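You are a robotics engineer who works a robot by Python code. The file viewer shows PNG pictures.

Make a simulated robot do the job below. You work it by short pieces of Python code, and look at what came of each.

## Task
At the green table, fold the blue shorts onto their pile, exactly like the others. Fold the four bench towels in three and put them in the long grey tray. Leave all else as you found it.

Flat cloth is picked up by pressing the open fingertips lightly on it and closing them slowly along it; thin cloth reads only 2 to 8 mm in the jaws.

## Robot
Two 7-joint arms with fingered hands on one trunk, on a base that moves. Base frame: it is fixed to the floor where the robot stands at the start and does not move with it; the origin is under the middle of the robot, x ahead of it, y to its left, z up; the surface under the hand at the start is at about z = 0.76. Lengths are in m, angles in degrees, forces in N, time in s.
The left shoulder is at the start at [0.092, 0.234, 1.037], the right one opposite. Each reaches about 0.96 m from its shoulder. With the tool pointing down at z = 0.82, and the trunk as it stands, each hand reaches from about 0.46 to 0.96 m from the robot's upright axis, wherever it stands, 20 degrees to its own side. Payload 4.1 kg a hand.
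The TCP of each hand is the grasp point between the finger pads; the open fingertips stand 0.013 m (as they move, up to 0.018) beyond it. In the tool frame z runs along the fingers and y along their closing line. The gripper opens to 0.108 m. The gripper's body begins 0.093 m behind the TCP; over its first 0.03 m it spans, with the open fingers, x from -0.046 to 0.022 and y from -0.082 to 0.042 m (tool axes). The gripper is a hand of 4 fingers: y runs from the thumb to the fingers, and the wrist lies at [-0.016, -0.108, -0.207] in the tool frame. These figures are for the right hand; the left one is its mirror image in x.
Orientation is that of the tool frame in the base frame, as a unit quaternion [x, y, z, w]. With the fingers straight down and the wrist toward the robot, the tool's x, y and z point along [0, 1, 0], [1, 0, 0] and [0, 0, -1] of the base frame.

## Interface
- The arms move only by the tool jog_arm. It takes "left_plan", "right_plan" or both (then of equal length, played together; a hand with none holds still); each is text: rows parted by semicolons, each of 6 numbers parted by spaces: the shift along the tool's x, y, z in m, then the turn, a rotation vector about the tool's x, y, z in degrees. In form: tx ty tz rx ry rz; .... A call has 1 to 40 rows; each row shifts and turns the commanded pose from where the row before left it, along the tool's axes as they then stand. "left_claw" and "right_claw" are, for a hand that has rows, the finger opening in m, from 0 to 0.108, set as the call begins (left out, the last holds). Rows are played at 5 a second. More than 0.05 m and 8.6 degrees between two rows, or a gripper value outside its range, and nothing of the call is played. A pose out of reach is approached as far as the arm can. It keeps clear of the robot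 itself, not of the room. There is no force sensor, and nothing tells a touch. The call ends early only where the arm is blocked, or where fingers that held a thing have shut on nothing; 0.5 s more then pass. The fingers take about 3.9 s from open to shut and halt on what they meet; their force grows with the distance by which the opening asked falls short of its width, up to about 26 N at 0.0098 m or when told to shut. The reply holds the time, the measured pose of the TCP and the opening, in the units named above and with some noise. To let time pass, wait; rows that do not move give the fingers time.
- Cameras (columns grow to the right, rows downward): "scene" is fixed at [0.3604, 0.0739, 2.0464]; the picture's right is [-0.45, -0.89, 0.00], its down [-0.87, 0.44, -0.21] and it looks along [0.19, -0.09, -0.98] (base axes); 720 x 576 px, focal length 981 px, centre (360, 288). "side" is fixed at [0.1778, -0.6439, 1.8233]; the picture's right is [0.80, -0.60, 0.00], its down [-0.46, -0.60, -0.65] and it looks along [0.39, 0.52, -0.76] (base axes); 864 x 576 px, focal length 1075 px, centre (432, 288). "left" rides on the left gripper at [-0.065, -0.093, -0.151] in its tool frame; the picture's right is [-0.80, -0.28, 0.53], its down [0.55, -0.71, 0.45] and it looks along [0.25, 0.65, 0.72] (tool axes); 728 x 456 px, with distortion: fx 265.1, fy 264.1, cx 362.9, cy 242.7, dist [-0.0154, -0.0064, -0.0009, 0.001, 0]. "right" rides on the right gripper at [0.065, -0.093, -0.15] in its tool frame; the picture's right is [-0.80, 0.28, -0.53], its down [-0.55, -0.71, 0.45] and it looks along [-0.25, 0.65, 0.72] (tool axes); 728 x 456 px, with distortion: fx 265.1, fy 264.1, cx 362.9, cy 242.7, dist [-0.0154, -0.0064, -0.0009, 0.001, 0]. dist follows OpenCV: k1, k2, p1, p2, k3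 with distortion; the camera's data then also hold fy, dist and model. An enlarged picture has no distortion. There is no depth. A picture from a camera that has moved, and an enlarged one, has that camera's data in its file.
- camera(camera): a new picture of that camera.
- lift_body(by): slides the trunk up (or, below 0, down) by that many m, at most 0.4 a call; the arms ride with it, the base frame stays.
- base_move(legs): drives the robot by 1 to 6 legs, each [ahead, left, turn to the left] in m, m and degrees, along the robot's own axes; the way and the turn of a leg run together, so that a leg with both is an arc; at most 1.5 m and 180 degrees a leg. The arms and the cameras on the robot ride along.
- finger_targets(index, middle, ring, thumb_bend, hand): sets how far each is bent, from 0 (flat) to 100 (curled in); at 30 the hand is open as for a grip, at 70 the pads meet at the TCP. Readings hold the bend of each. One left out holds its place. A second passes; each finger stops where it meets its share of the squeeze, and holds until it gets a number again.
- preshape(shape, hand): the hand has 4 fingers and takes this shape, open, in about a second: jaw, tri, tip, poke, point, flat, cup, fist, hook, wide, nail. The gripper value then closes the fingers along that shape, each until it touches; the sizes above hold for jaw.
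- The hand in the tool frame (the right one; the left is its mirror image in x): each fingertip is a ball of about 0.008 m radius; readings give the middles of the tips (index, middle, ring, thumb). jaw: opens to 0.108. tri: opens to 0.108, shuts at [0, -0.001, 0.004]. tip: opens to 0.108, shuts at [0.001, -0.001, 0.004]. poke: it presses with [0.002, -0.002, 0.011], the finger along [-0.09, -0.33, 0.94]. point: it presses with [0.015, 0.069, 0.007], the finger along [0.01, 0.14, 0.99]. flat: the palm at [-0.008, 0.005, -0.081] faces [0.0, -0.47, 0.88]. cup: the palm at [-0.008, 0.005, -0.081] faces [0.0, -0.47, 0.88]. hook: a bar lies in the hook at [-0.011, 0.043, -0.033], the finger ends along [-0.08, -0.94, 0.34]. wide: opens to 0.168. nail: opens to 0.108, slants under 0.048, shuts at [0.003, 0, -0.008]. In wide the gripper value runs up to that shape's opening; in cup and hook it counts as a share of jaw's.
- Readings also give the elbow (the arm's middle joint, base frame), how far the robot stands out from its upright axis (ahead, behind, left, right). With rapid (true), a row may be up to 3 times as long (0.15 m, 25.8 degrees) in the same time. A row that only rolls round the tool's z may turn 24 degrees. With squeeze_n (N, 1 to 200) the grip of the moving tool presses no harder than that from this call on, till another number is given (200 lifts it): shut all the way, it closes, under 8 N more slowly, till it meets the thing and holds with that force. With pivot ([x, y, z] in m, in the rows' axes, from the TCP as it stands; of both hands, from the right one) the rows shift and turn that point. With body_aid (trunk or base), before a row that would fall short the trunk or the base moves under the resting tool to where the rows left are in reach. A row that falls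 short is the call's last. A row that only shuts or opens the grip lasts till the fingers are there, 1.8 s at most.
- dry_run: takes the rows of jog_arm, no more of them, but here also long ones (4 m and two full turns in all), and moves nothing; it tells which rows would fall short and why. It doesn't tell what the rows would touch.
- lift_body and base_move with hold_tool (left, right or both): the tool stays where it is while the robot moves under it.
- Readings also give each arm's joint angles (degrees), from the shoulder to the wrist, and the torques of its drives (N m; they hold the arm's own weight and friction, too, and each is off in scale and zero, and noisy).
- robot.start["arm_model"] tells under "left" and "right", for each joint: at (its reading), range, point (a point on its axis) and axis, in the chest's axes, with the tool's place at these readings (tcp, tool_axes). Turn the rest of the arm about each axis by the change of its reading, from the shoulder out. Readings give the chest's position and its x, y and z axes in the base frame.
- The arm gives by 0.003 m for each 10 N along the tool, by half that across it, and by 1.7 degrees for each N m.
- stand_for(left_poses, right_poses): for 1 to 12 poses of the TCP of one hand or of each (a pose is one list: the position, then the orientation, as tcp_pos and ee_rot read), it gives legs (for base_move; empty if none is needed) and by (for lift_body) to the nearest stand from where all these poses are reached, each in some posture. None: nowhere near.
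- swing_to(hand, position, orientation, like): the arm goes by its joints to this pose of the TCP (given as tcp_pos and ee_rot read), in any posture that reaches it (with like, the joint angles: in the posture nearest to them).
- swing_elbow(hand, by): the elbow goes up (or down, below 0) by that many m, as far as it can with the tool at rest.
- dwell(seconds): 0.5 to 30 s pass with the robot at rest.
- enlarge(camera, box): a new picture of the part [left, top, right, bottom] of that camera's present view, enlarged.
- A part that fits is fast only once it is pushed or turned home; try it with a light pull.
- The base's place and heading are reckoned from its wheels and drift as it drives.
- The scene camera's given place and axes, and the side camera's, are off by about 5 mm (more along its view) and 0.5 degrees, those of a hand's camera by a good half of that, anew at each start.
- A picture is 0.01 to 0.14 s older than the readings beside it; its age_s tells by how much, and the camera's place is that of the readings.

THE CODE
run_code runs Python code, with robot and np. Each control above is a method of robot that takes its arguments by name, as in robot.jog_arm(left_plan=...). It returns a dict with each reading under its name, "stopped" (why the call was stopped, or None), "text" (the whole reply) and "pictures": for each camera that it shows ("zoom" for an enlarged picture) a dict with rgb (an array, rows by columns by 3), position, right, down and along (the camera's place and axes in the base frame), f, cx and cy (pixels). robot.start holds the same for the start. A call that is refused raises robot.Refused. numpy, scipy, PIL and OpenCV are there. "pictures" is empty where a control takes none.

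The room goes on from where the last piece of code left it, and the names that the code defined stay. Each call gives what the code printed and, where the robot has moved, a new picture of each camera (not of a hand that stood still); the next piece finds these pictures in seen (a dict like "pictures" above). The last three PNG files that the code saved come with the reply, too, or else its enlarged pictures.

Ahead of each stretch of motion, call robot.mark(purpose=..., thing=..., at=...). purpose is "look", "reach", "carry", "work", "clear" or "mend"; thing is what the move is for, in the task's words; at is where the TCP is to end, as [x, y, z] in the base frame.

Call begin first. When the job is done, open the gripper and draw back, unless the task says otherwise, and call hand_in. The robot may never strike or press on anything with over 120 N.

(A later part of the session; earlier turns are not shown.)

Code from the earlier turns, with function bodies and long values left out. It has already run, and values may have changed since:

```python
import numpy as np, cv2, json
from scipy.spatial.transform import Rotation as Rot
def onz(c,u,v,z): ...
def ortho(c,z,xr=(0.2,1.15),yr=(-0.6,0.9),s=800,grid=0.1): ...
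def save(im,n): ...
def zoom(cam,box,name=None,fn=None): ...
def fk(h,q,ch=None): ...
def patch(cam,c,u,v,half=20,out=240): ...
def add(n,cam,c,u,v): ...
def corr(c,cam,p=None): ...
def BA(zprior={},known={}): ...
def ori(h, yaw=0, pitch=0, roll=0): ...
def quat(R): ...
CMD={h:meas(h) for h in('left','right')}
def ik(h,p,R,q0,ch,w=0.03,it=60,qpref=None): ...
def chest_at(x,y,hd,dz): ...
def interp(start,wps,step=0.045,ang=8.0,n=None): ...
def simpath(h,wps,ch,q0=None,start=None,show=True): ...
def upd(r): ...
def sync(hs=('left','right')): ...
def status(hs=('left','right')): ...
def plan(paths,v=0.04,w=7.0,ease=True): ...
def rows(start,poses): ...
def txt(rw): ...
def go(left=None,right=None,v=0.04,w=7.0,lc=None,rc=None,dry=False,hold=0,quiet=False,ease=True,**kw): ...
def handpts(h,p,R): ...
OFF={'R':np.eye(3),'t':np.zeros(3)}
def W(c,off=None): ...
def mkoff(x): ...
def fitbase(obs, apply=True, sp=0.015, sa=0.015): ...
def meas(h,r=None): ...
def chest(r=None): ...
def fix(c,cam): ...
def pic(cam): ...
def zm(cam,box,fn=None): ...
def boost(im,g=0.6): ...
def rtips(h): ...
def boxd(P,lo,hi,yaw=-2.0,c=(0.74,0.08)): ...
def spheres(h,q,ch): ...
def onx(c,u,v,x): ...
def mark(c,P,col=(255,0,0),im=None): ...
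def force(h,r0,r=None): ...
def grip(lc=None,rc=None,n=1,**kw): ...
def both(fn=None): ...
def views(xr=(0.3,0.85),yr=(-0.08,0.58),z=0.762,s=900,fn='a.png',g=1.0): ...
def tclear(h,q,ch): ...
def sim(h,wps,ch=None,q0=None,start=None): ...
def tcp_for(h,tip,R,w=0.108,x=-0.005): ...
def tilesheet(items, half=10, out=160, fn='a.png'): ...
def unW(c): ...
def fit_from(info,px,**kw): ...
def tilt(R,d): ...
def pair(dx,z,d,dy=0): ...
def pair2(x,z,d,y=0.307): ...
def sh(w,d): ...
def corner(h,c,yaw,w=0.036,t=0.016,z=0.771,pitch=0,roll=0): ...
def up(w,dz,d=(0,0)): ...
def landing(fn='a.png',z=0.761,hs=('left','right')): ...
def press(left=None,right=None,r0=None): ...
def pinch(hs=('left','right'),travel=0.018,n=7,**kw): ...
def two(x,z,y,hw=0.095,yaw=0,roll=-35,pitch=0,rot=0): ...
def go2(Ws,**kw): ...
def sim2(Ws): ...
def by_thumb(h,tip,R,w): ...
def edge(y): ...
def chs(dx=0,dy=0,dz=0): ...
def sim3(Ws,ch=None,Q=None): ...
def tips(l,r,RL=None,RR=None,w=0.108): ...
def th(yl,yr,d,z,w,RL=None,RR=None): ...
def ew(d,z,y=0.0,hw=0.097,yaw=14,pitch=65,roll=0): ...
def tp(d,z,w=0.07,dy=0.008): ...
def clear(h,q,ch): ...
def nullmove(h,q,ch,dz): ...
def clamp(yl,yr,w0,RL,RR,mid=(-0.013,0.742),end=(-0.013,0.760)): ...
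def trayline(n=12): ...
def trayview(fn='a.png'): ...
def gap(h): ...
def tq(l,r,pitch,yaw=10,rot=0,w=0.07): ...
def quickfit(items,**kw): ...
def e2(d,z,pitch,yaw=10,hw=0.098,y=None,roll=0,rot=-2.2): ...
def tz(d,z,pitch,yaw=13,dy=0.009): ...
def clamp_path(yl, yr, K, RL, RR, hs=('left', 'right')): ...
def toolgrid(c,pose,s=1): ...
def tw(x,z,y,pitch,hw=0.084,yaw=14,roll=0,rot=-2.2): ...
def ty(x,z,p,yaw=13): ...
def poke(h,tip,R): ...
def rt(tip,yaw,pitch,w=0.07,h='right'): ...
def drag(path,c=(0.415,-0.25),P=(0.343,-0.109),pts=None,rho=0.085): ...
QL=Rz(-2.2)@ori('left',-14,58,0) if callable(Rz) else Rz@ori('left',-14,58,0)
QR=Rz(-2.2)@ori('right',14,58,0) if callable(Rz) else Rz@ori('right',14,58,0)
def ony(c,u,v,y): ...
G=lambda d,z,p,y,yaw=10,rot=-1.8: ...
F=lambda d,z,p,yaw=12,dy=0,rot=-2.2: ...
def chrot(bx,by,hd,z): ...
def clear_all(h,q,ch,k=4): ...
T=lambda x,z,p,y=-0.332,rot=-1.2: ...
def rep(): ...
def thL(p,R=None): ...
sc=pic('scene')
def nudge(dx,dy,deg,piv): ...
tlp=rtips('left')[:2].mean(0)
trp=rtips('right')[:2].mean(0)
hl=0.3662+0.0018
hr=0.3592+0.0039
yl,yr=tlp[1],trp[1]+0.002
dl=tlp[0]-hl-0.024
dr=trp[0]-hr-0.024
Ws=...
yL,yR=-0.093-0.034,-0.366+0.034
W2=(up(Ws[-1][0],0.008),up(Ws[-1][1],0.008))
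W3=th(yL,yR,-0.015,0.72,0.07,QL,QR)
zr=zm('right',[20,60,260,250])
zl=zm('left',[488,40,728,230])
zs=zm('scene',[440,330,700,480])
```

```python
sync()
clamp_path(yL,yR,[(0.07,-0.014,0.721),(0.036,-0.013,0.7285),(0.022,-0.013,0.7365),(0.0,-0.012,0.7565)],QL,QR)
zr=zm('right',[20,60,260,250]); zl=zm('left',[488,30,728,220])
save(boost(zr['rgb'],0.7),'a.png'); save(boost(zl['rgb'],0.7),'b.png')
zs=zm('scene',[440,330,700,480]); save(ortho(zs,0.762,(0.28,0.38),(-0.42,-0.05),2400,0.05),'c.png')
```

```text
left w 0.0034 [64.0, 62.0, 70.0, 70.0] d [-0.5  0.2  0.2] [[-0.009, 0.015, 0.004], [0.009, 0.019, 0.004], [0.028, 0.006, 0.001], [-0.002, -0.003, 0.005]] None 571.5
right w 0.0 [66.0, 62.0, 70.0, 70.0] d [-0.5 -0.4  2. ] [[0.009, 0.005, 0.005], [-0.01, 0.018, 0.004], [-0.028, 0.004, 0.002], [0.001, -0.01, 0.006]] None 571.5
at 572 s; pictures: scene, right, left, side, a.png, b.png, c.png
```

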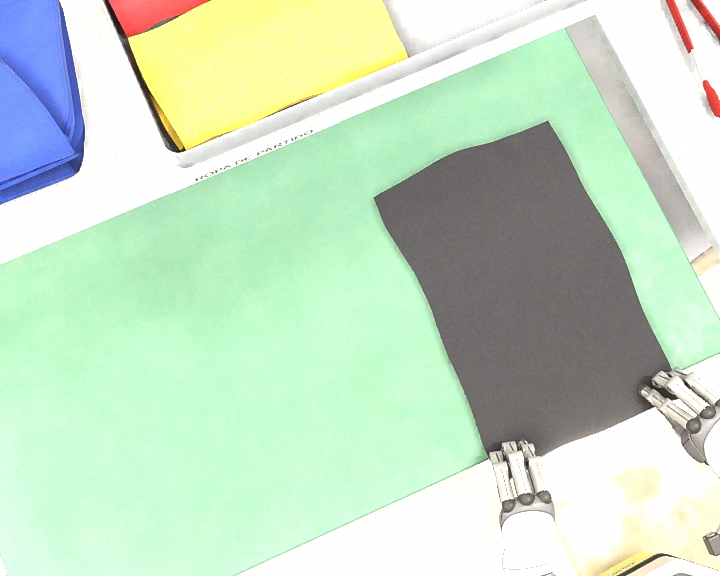

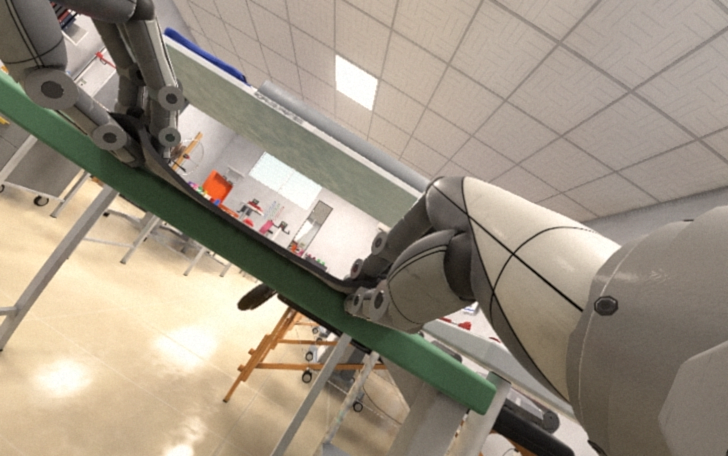

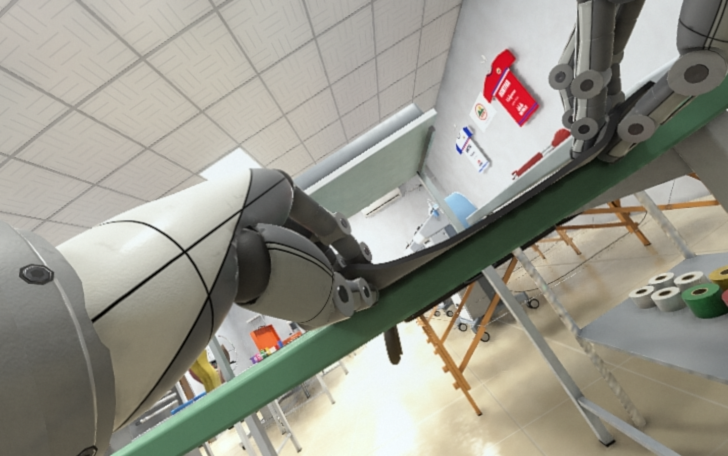

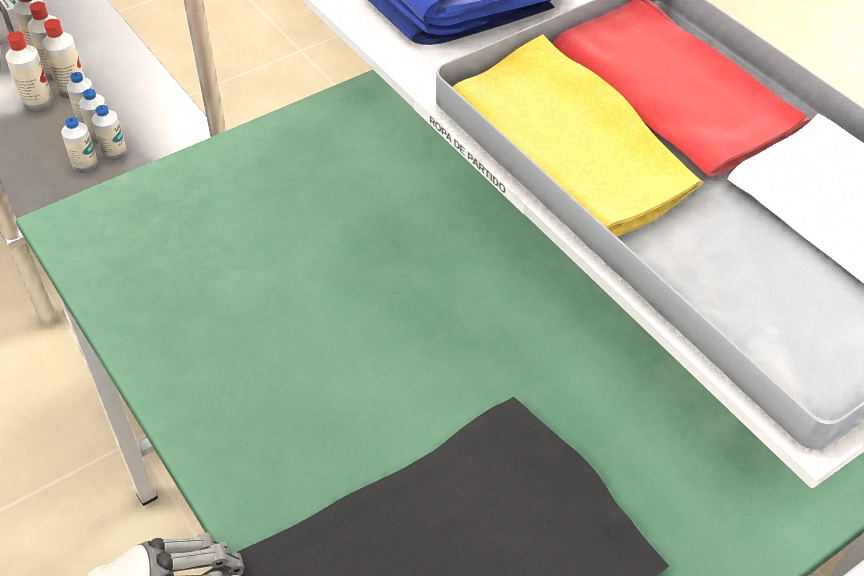

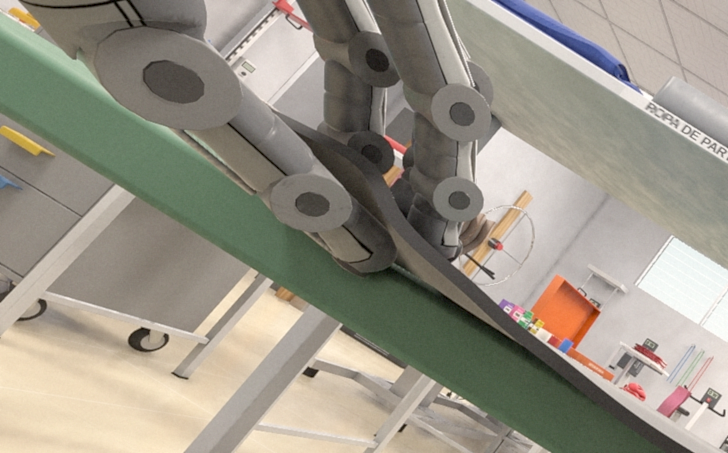

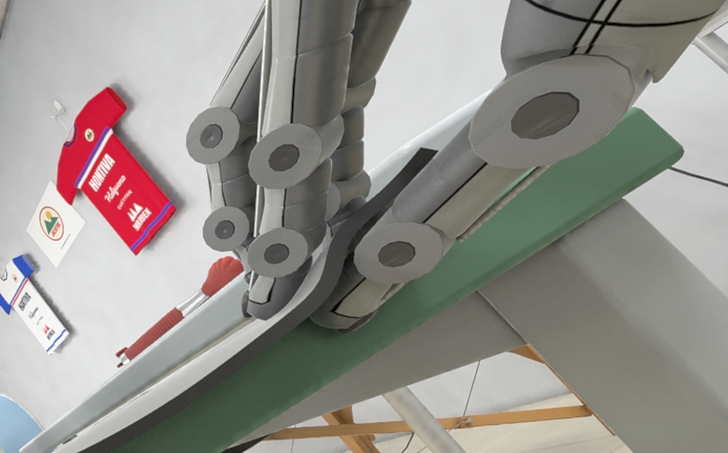

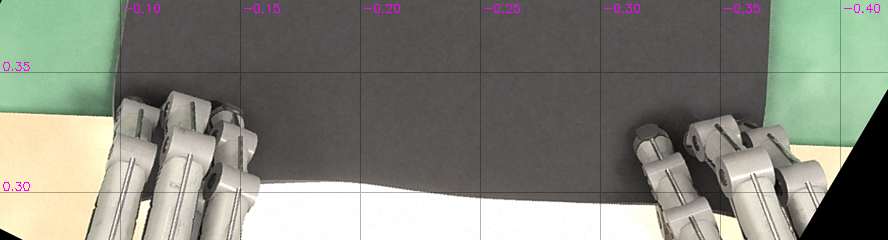

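```python
yc=(CMD['left'][0][1]+CMD['right'][0][1])/2; hw=(CMD['left'][0][1]-CMD['right'][0][1])/2; print(yc,hw)
G=lambda d,z,p,y=None,yaw=10,rot=-2.2: e2(d,z,p,yaw=yaw,hw=hw+0.001,y=yc if y is None else y,rot=rot)
Wh=[G(0,0.88,35,yaw=12),G(-0.015,1.0,17),G(-0.045,1.14,5),G(-0.035,1.115,5)]
robot.mark(purpose='work',thing='grey towel, lift it to hang straight',at=[float(v) for v in Wh[-1][0][0]])
r=go2([G(-0.012,0.782,56,yaw=14)],v=0.004,lc=0,rc=0)
for h in('left','right'): print(r[h+'_bend'],np.round(r[h+'_fingertips'],3).tolist())
sim3(Wh); r=go2(Wh,dry=True)
zr=zm('right',[20,60,260,250]); zl=zm('left',[488,30,728,220])
save(boost(zr['rgb'],0.7),'a.png'); save(boost(zl['rgb'],0.7),'b.png')
```

```text
-0.2295445686708247 0.10015103283531493
left [ 0.3189 -0.128   0.7816] d [-0.3  0.4 -0.4] 0.4deg w 0.0017 q [12, 44, -57, 100, -84, -42, 124] elb [-0.09, 0.215, 0.891]
right [ 0.3114 -0.3303  0.7825] d [0.  0.3 0.5] 0.2deg w 0.0 q [34, 39, -90, 101, -64, -76, 117] elb [0.03, -0.705, 0.917]
t 573.7 base [-0.2564, -0.2679, 0.2] chest [-0.2537, -0.2689, 1.1706] stopped None
[65.0, 67.0, 70.0, 70.0] [[-0.009, 0.014, 0.004], [0.01, 0.013, 0.003], [0.027, 0.01, -0.0], [-0.002, -0.0, 0.001]]
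[67.0, 71.0, 72.0, 70.0] [[0.01, 0.005, 0.005], [-0.011, 0.009, 0.001], [-0.028, -0.001, -0.002], [0.001, -0.007, 0.002]]
l [ 0.331 -0.128  0.88 ] e0.000 [ 27  51 -61 127 -23 -59  80] elb [-0.01  0.24  0.95] wr [ 0.13 -0.06  0.99] shelf (0.34, 12) table (0.158, 3)
l [ 0.316 -0.128  1.   ] e0.000 [ 50  56 -54 142  24 -85  73] elb [0.08 0.24 1.06] wr [ 0.16 -0.08  1.17] shelf (0.329, 12) table (0.236, 3)
l [ 0.286 -0.128  1.14 ] e0.000 [ 73  62 -43 140  67 -96  75] elb [0.12 0.23 1.2 ] wr [ 0.17 -0.09  1.34] shelf (0.333, 12) table (0.335, 4)
l [ 0.296 -0.128  1.115] e0.000 [ 70  61 -45 140  63 -95  74] elb [0.12 0.23 1.18] wr [ 0.18 -0.09  1.31] shelf (0.353, 12) table (0.41, 4)
r [ 0.323 -0.331  0.88 ] e0.000 [ 44  43 -81 126 -24 -81  92] elb [ 0.09 -0.72  0.98] wr [ 0.12 -0.38  0.99] shelf (0.331, 12) table (0.159, 3)
r [ 0.308 -0.331  1.   ] e0.000 [  58   43  -63  140   19 -102   84] elb [ 0.16 -0.69  1.05] wr [ 0.15 -0.37  1.17] shelf (0.32, 12) table (0.237, 3)
r [ 0.278 -0.331  1.14 ] e0.000 [  80   48  -48  139   64 -108   89] elb [ 0.19 -0.68  1.2 ] wr [ 0.16 -0.36  1.34] shelf (0.324, 12) table (0.343, 4)
r [ 0.288 -0.331  1.115] e0.000 [  76   47  -49  138   59 -108   88] elb [ 0.19 -0.68  1.18] wr [ 0.17 -0.36  1.31] shelf (0.344, 12) table (0.419, 4)
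12 rows every row is in reach
left fingertips at the last pose, as now bent (base frame): [[0.301, -0.146, 1.111], [0.304, -0.128, 1.113], [0.304, -0.11, 1.117], [0.289, -0.136, 1.113]]
right fingertips at the last pose, as now bent (base frame): [[0.283, -0.324, 1.111], [0.289, -0.344, 1.115], [0.281, -0.363, 1.117], [0.272, -0.335, 1.112]]
at 574 s; pictures: scene, right, left, side, a.png, b.png
```

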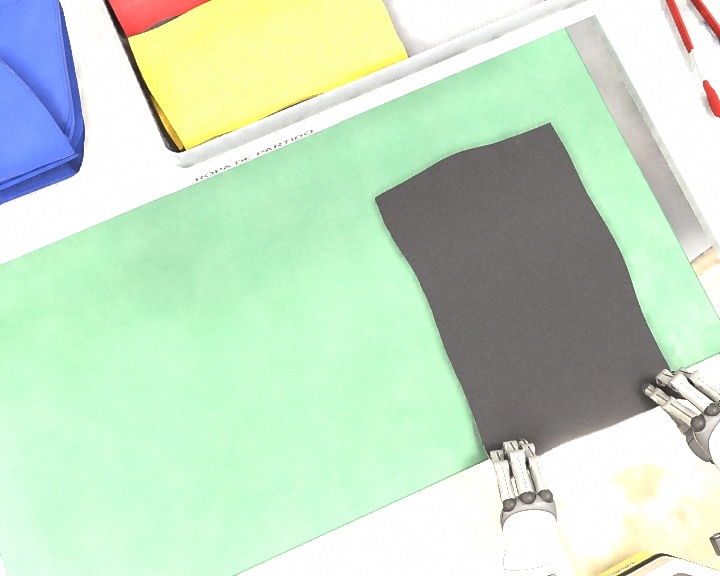

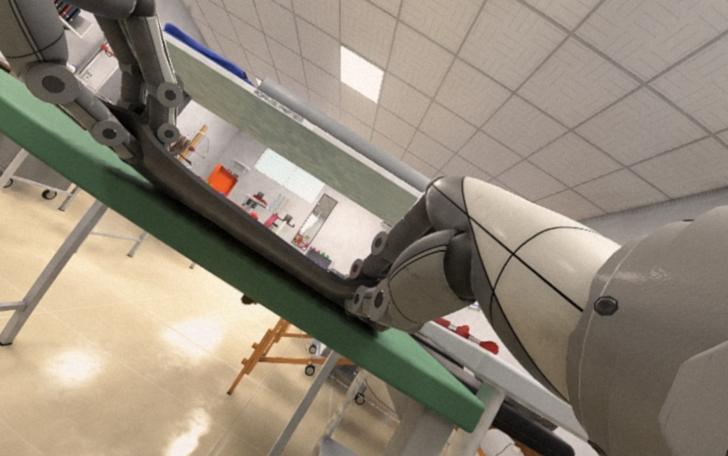

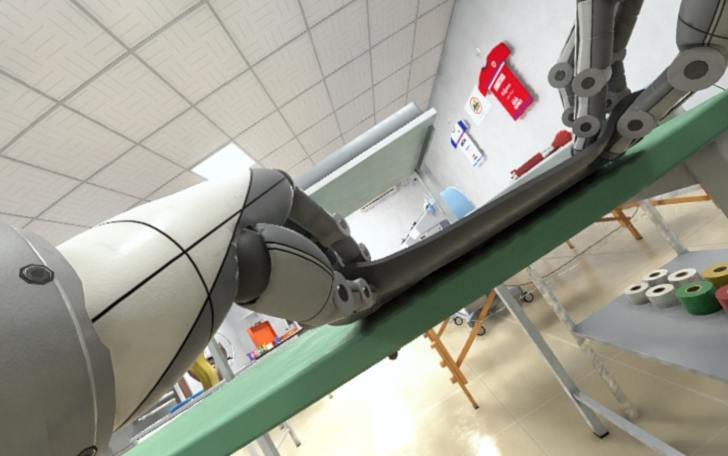

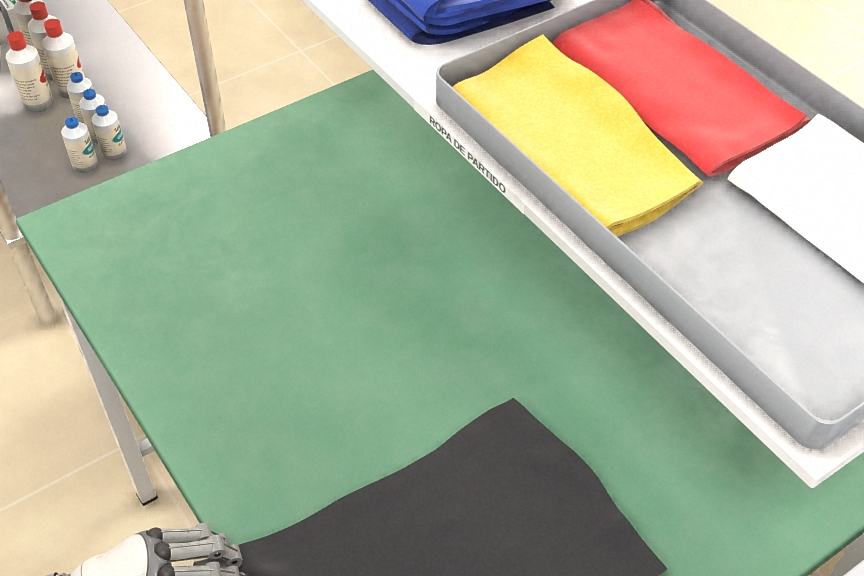

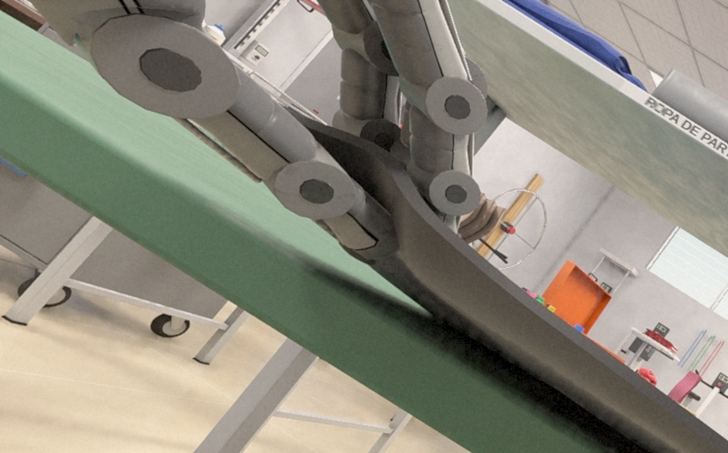

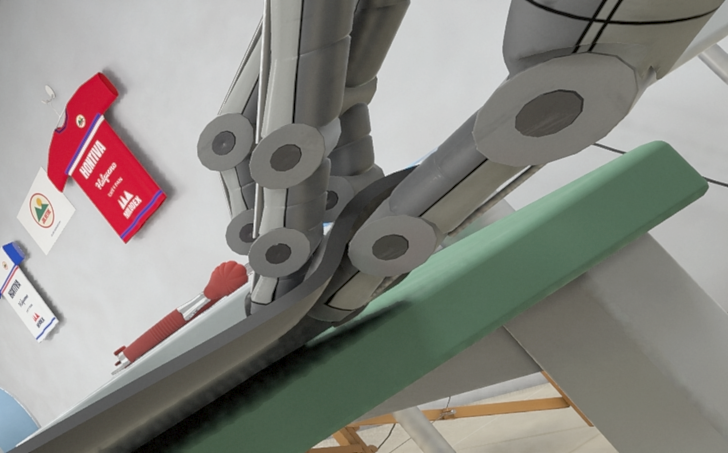

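```python
go2(Wh,v=[0.024,0.03,0.03,0.015],w=6)
cl=pic('left');cr=pic('right')
zs=zm('scene',[440,330,720,520]); save(boost(zs['rgb'],0.8),'a.png')
```

```text
left [ 0.2946 -0.1296  1.1164] d [-1.5 -1.1  1.4] 0.5deg w 0.0004 q [69, 59, -42, 141, 63, -97, 74] elb [0.121, 0.22, 1.174]
right [ 0.2873 -0.3303  1.1164] d [-1.1  0.4  1.4] 0.4deg w 0.0 q [84, 52, -57, 140, 62, -100, 93] elb [0.162, -0.699, 1.23]
t 577.5 base [-0.2564, -0.2679, 0.2] chest [-0.2522, -0.2689, 1.1709] stopped None
at 578 s; pictures: scene, right, left, side, a.png
```

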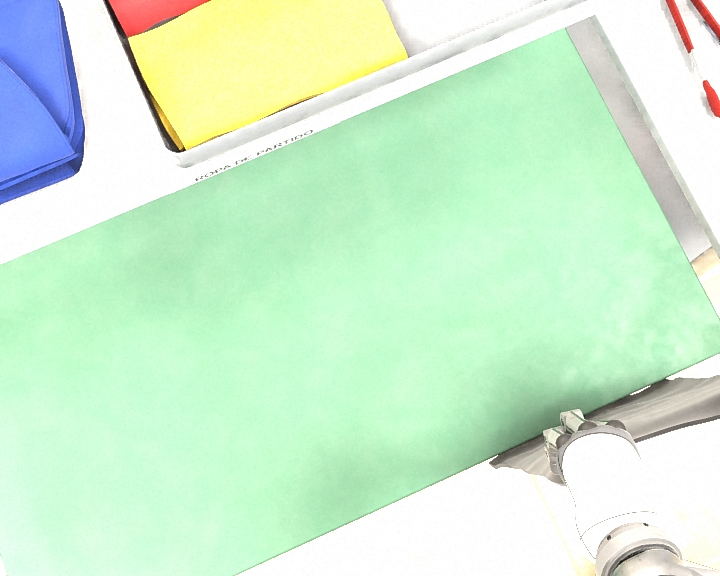

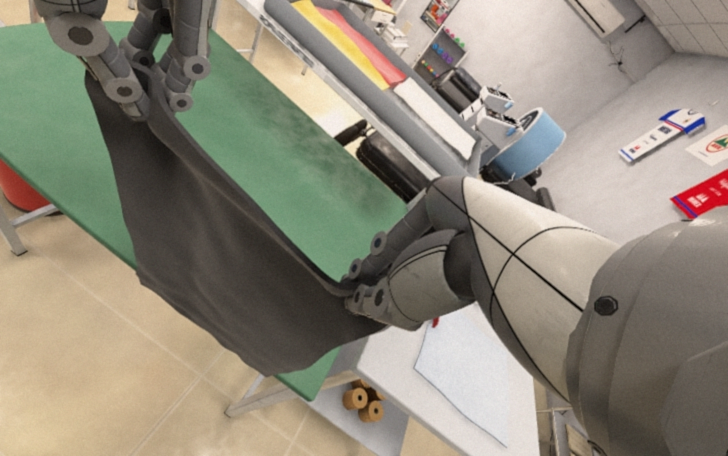

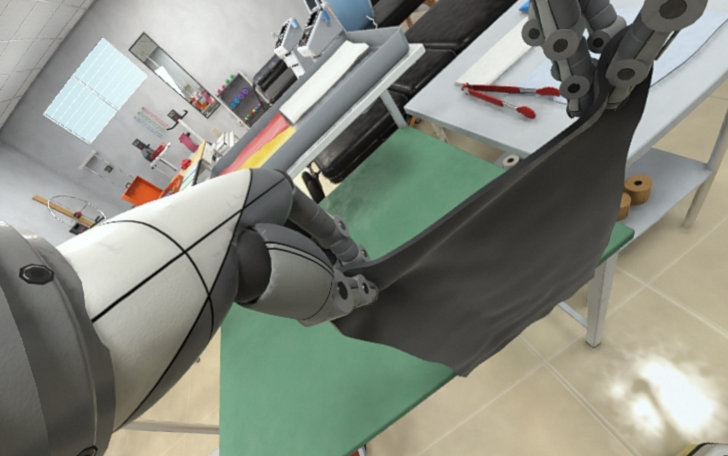

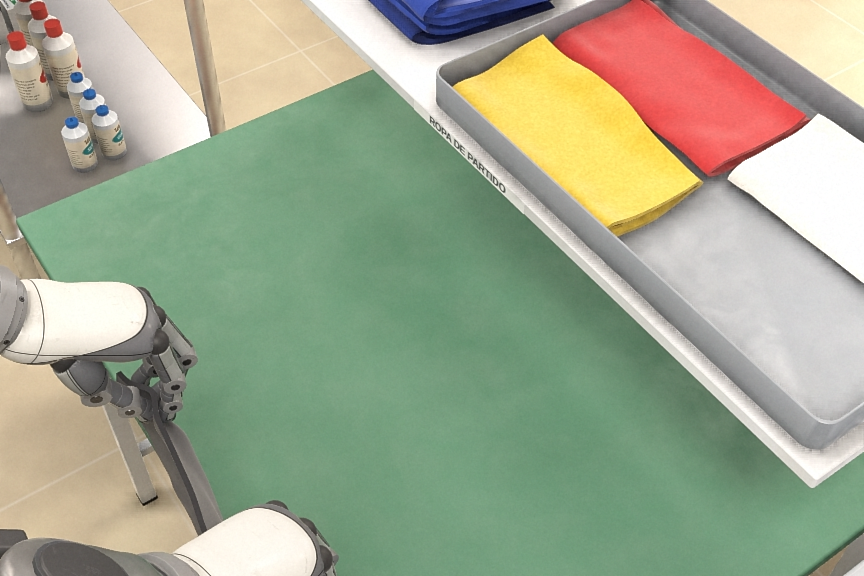

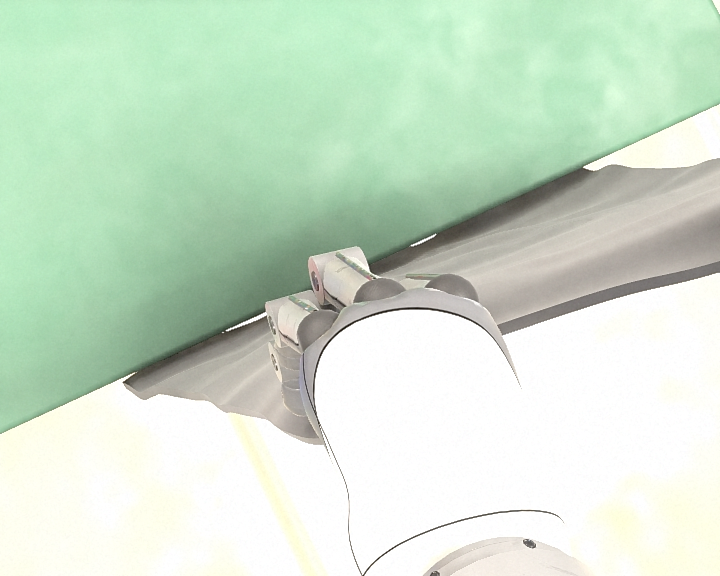

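```python
Wd=[G(0.05,1.088,7),G(0.14,1.02,13,yc-0.002),G(0.22,0.947,22,yc-0.005),G(0.293,0.887,28,yc-0.008)]
sim3(Wd)
robot.mark(purpose='work',thing='grey towel, lay it flat on the table',at=[float(v) for v in Wd[-1][0][0]])
go2(Wd,v=[0.024,0.026,0.024,0.018],w=6)
zs=zm('scene',[440,330,720,520]); save(boost(zs['rgb'],0.8),'a.png')
sc,sd=views((0.25,0.75),(-0.48,0.0),s=1200,g=0.8,fn='c.png')
```

```text
l [ 0.381 -0.128  1.088] e0.000 [ 68  56 -49 127  53 -87  66] elb [0.13 0.21 1.16] wr [ 0.25 -0.08  1.28] shelf (0.266, 12) table (0.379, 4)
l [ 0.471 -0.13   1.02 ] e0.000 [ 62  50 -55 112  38 -72  60] elb [0.14 0.19 1.1 ] wr [ 0.33 -0.08  1.2 ] shelf (0.174, 12) table (0.329, 4)
l [ 0.551 -0.133  0.947] e0.000 [ 56  42 -57  95  21 -55  60] elb [0.14 0.16 1.04] wr [ 0.38 -0.08  1.1 ] shelf (0.115, 12) table (0.224, 2)
l [ 0.624 -0.136  0.887] e0.000 [ 55  32 -57  72  10 -37  61] elb [0.15 0.1  1.01] wr [ 0.44 -0.08  1.02] shelf (0.081, 14) table (0.14, 2)
r [ 0.373 -0.331  1.088] e0.000 [ 79  50 -62 126  52 -91  83] elb [ 0.18 -0.69  1.2 ] wr [ 0.24 -0.36  1.28] shelf (0.256, 12) table (0.433, 8)
r [ 0.463 -0.333  1.02 ] e0.000 [ 73  46 -68 112  36 -77  78] elb [ 0.19 -0.68  1.15] wr [ 0.31 -0.37  1.2 ] shelf (0.165, 12) table (0.329, 2)
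r [ 0.543 -0.336  0.947] e0.000 [ 66  40 -72  95  17 -61  79] elb [ 0.18 -0.66  1.09] wr [ 0.37 -0.38  1.1 ] shelf (0.107, 12) table (0.215, 2)
r [ 0.616 -0.339  0.887] e0.000 [ 62  32 -72  73   5 -45  83] elb [ 0.19 -0.62  1.04] wr [ 0.43 -0.38  1.02] shelf (0.074, 14) table (0.13, 2)
left [ 0.6231 -0.1381  0.888 ] d [-0.7 -1.7  1. ] 0.3deg w 0.0002 q [54, 32, -54, 74, 11, -38, 58] elb [0.146, 0.097, 1.001]
right [ 0.6166 -0.3391  0.8887] d [ 0.5 -0.5  1.7] 0.3deg w 0.0 q [63, 32, -72, 75, 5, -46, 83] elb [0.171, -0.624, 1.046]
t 582.1 base [-0.2564, -0.2679, 0.2] chest [-0.2511, -0.2689, 1.1698] stopped None
at 582 s; pictures: scene, right, left, side, a.png, c.png
```

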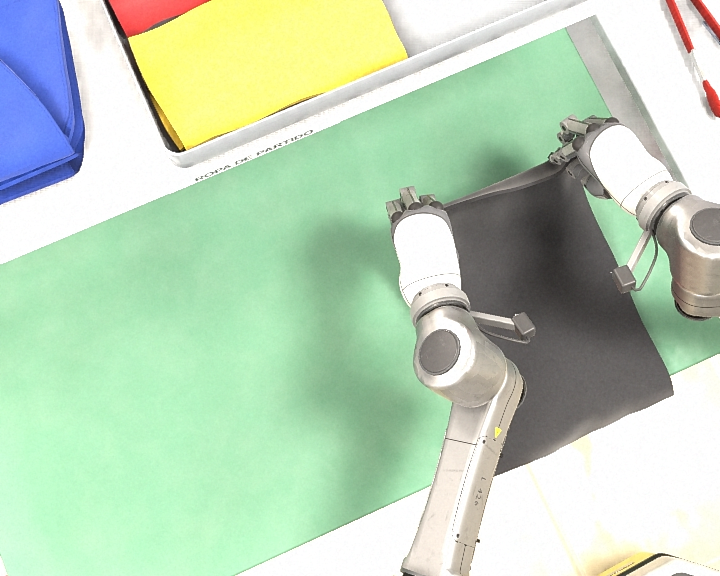

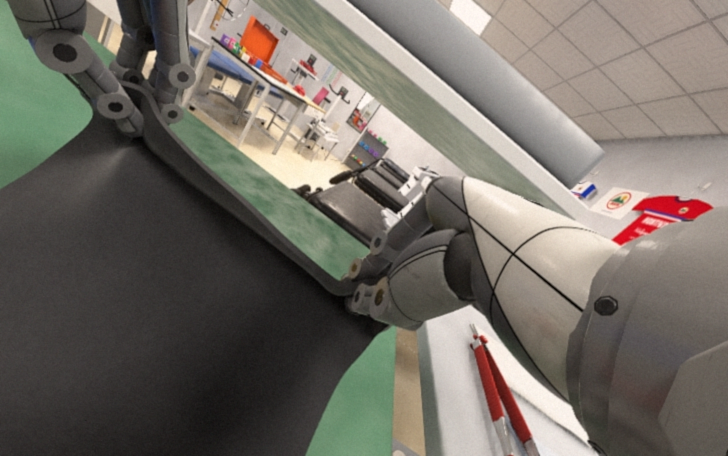

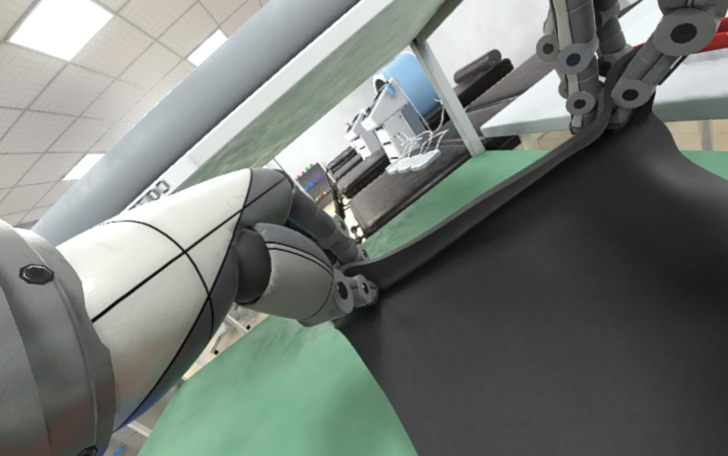

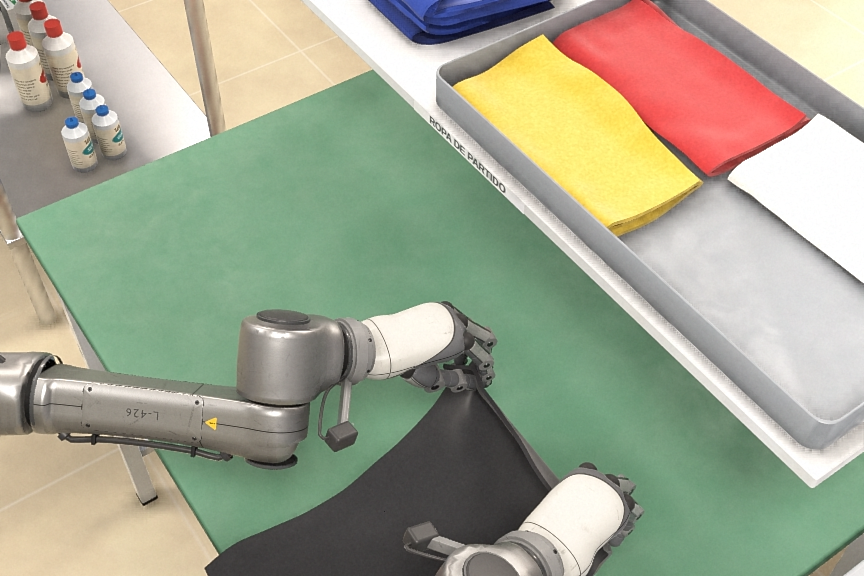

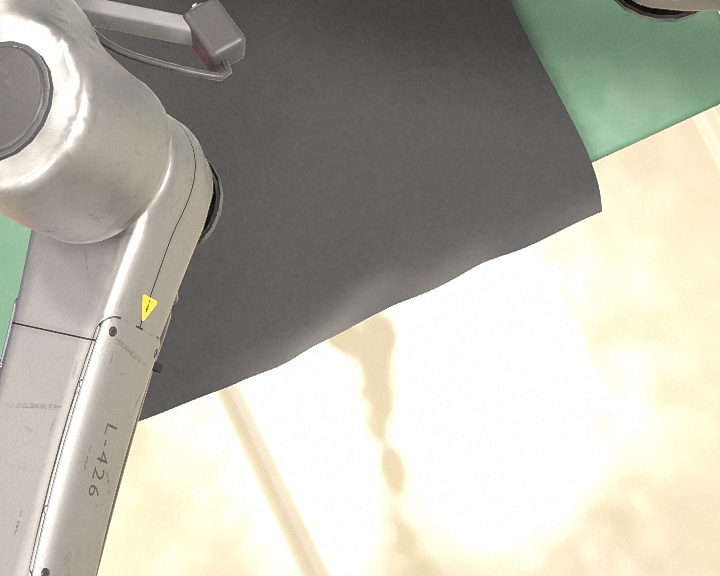

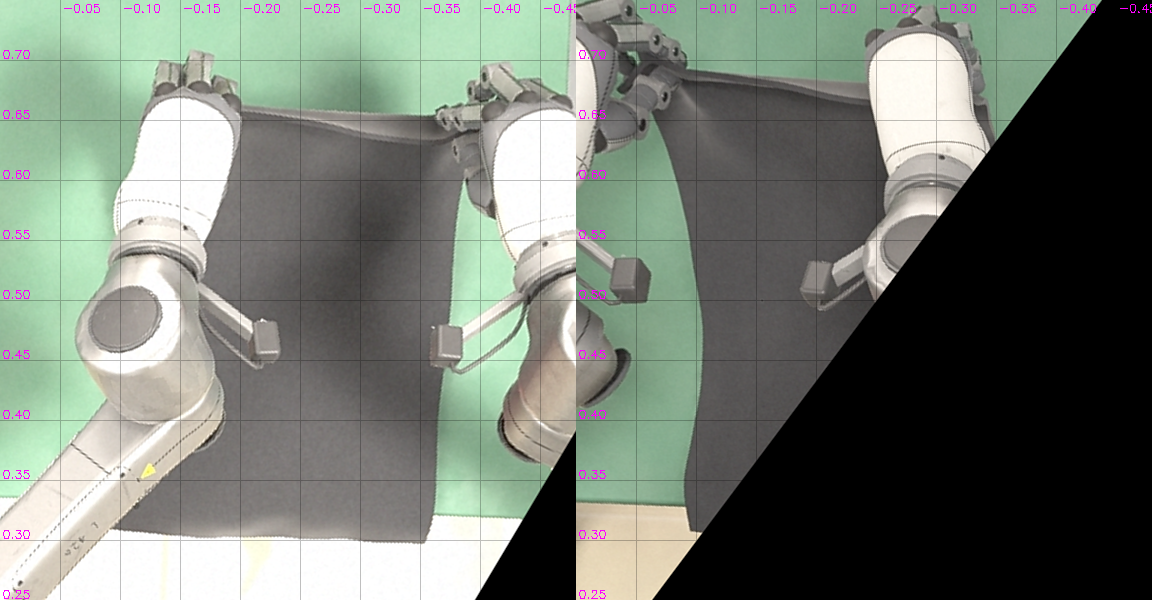

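```python
Wf=[G(0.262,0.870,30,-0.2375),G(0.212,0.836,32,-0.2365),G(0.162,0.794,34,-0.235)]
robot.mark(purpose='work',thing='grey towel, first fold',at=[float(v) for v in Wf[-1][0][0]])
go2(Wf,v=[0.016,0.018,0.014],w=6)
sc,sd=views((0.25,0.75),(-0.48,0.0),s=1200,g=0.8,fn='c.png')
```

```text
left [ 0.4927 -0.1351  0.7943] d [-0.2 -1.2  0.3] 0.4deg w 0.0 q [29, 31, -47, 90, -19, -37, 68] elb [0.026, 0.13, 0.888]
right [ 0.4851 -0.3366  0.7942] d [-0.1 -0.5  0.2] 0.5deg w 0.0 q [44, 34, -72, 91, -23, -56, 96] elb [0.094, -0.666, 0.949]
t 585.3 base [-0.2564, -0.2679, 0.2] chest [-0.2523, -0.2691, 1.1695] stopped None
at 585 s; pictures: scene, right, left, side, c.png
```

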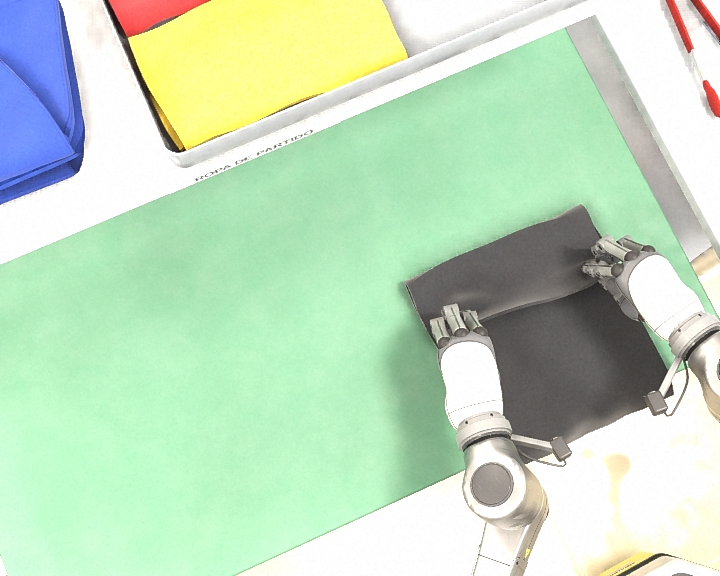

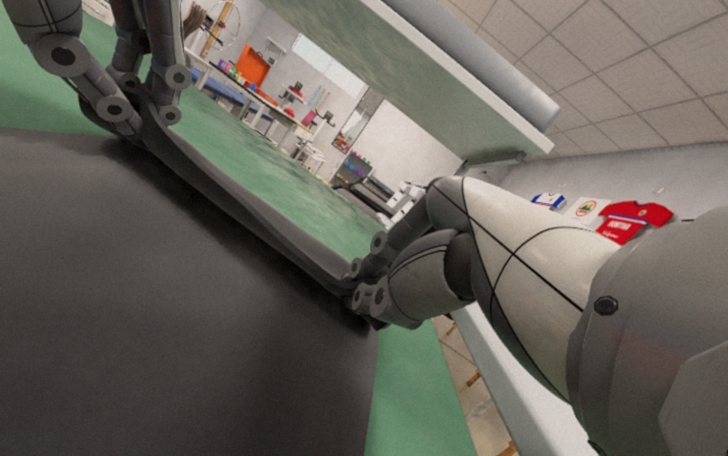

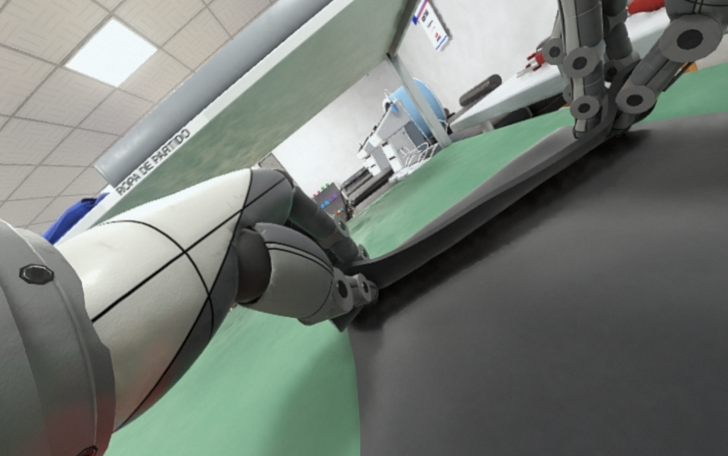

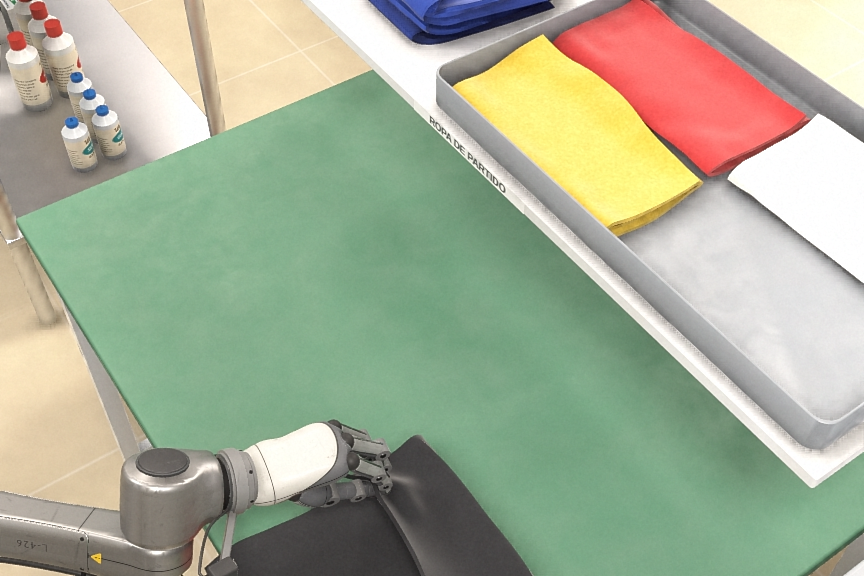

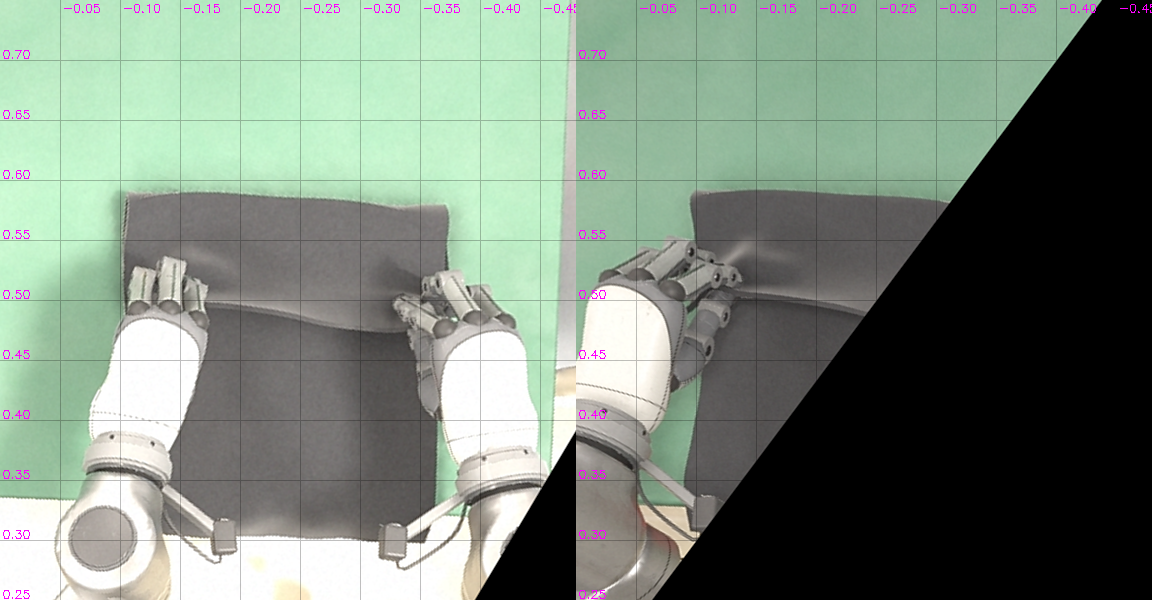

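```python
Wf=[G(0.151,0.793,39,-0.2345),G(0.143,0.797,39,-0.234),G(0.106,0.806,38,-0.233)]
sim3(Wf)
go2(Wf[:1],v=0.005,w=3,quiet=True)
robot.mark(purpose='clear',thing='grey towel, let go of the first flap',at=[float(v) for v in Wf[-1][0][0]])
go2(Wf[1:2],v=0.0016,lc=0.036,rc=0.036,quiet=True)
go2(Wf[2:],v=0.009)
sc,sd=views((0.25,0.75),(-0.48,0.0),s=1200,g=0.8,fn='c.png')
```

```text
l [ 0.482 -0.133  0.793] e0.000 [ 24  28 -43  89 -30 -32  71] elb [0.   0.12 0.86] wr [ 0.28 -0.07  0.89] shelf (0.258, 14) table (0.05, 2)
l [ 0.474 -0.133  0.797] e0.000 [ 24  29 -43  91 -29 -33  71] elb [-0.    0.12  0.86] wr [ 0.27 -0.07  0.89] shelf (0.262, 14) table (0.059, 2)
l [ 0.437 -0.132  0.806] e0.000 [ 21  32 -45 100 -28 -39  69] elb [-0.02  0.14  0.86] wr [ 0.23 -0.07  0.9 ] shelf (0.274, 12) table (0.079, 2)
r [ 0.474 -0.336  0.793] e0.000 [ 41  34 -72  89 -33 -55 100] elb [ 0.1  -0.67  0.94] wr [ 0.26 -0.38  0.89] shelf (0.249, 14) table (0.043, 2)
r [ 0.466 -0.335  0.797] e0.000 [ 41  34 -72  91 -33 -56 100] elb [ 0.09 -0.67  0.93] wr [ 0.26 -0.38  0.89] shelf (0.254, 14) table (0.052, 2)
r [ 0.429 -0.334  0.806] e0.000 [ 39  36 -73  99 -31 -62  96] elb [ 0.08 -0.68  0.93] wr [ 0.22 -0.38  0.9 ] shelf (0.266, 14) table (0.072, 2)
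left [ 0.4354 -0.1329  0.8073] d [-1.6 -1.   1.3] 0.4deg w 0.0357 q [21, 32, -45, 101, -28, -39, 69] elb [-0.025, 0.145, 0.867]
right [ 0.4284 -0.334   0.8067] d [-0.9  0.1  0.7] 0.4deg w 0.0374 q [39, 36, -73, 100, -32, -63, 97] elb [0.067, -0.684, 0.934]
t 591.1 base [-0.2564, -0.2679, 0.2] chest [-0.2529, -0.269, 1.1704] stopped None
at 591 s; pictures: scene, right, left, side, c.png
```

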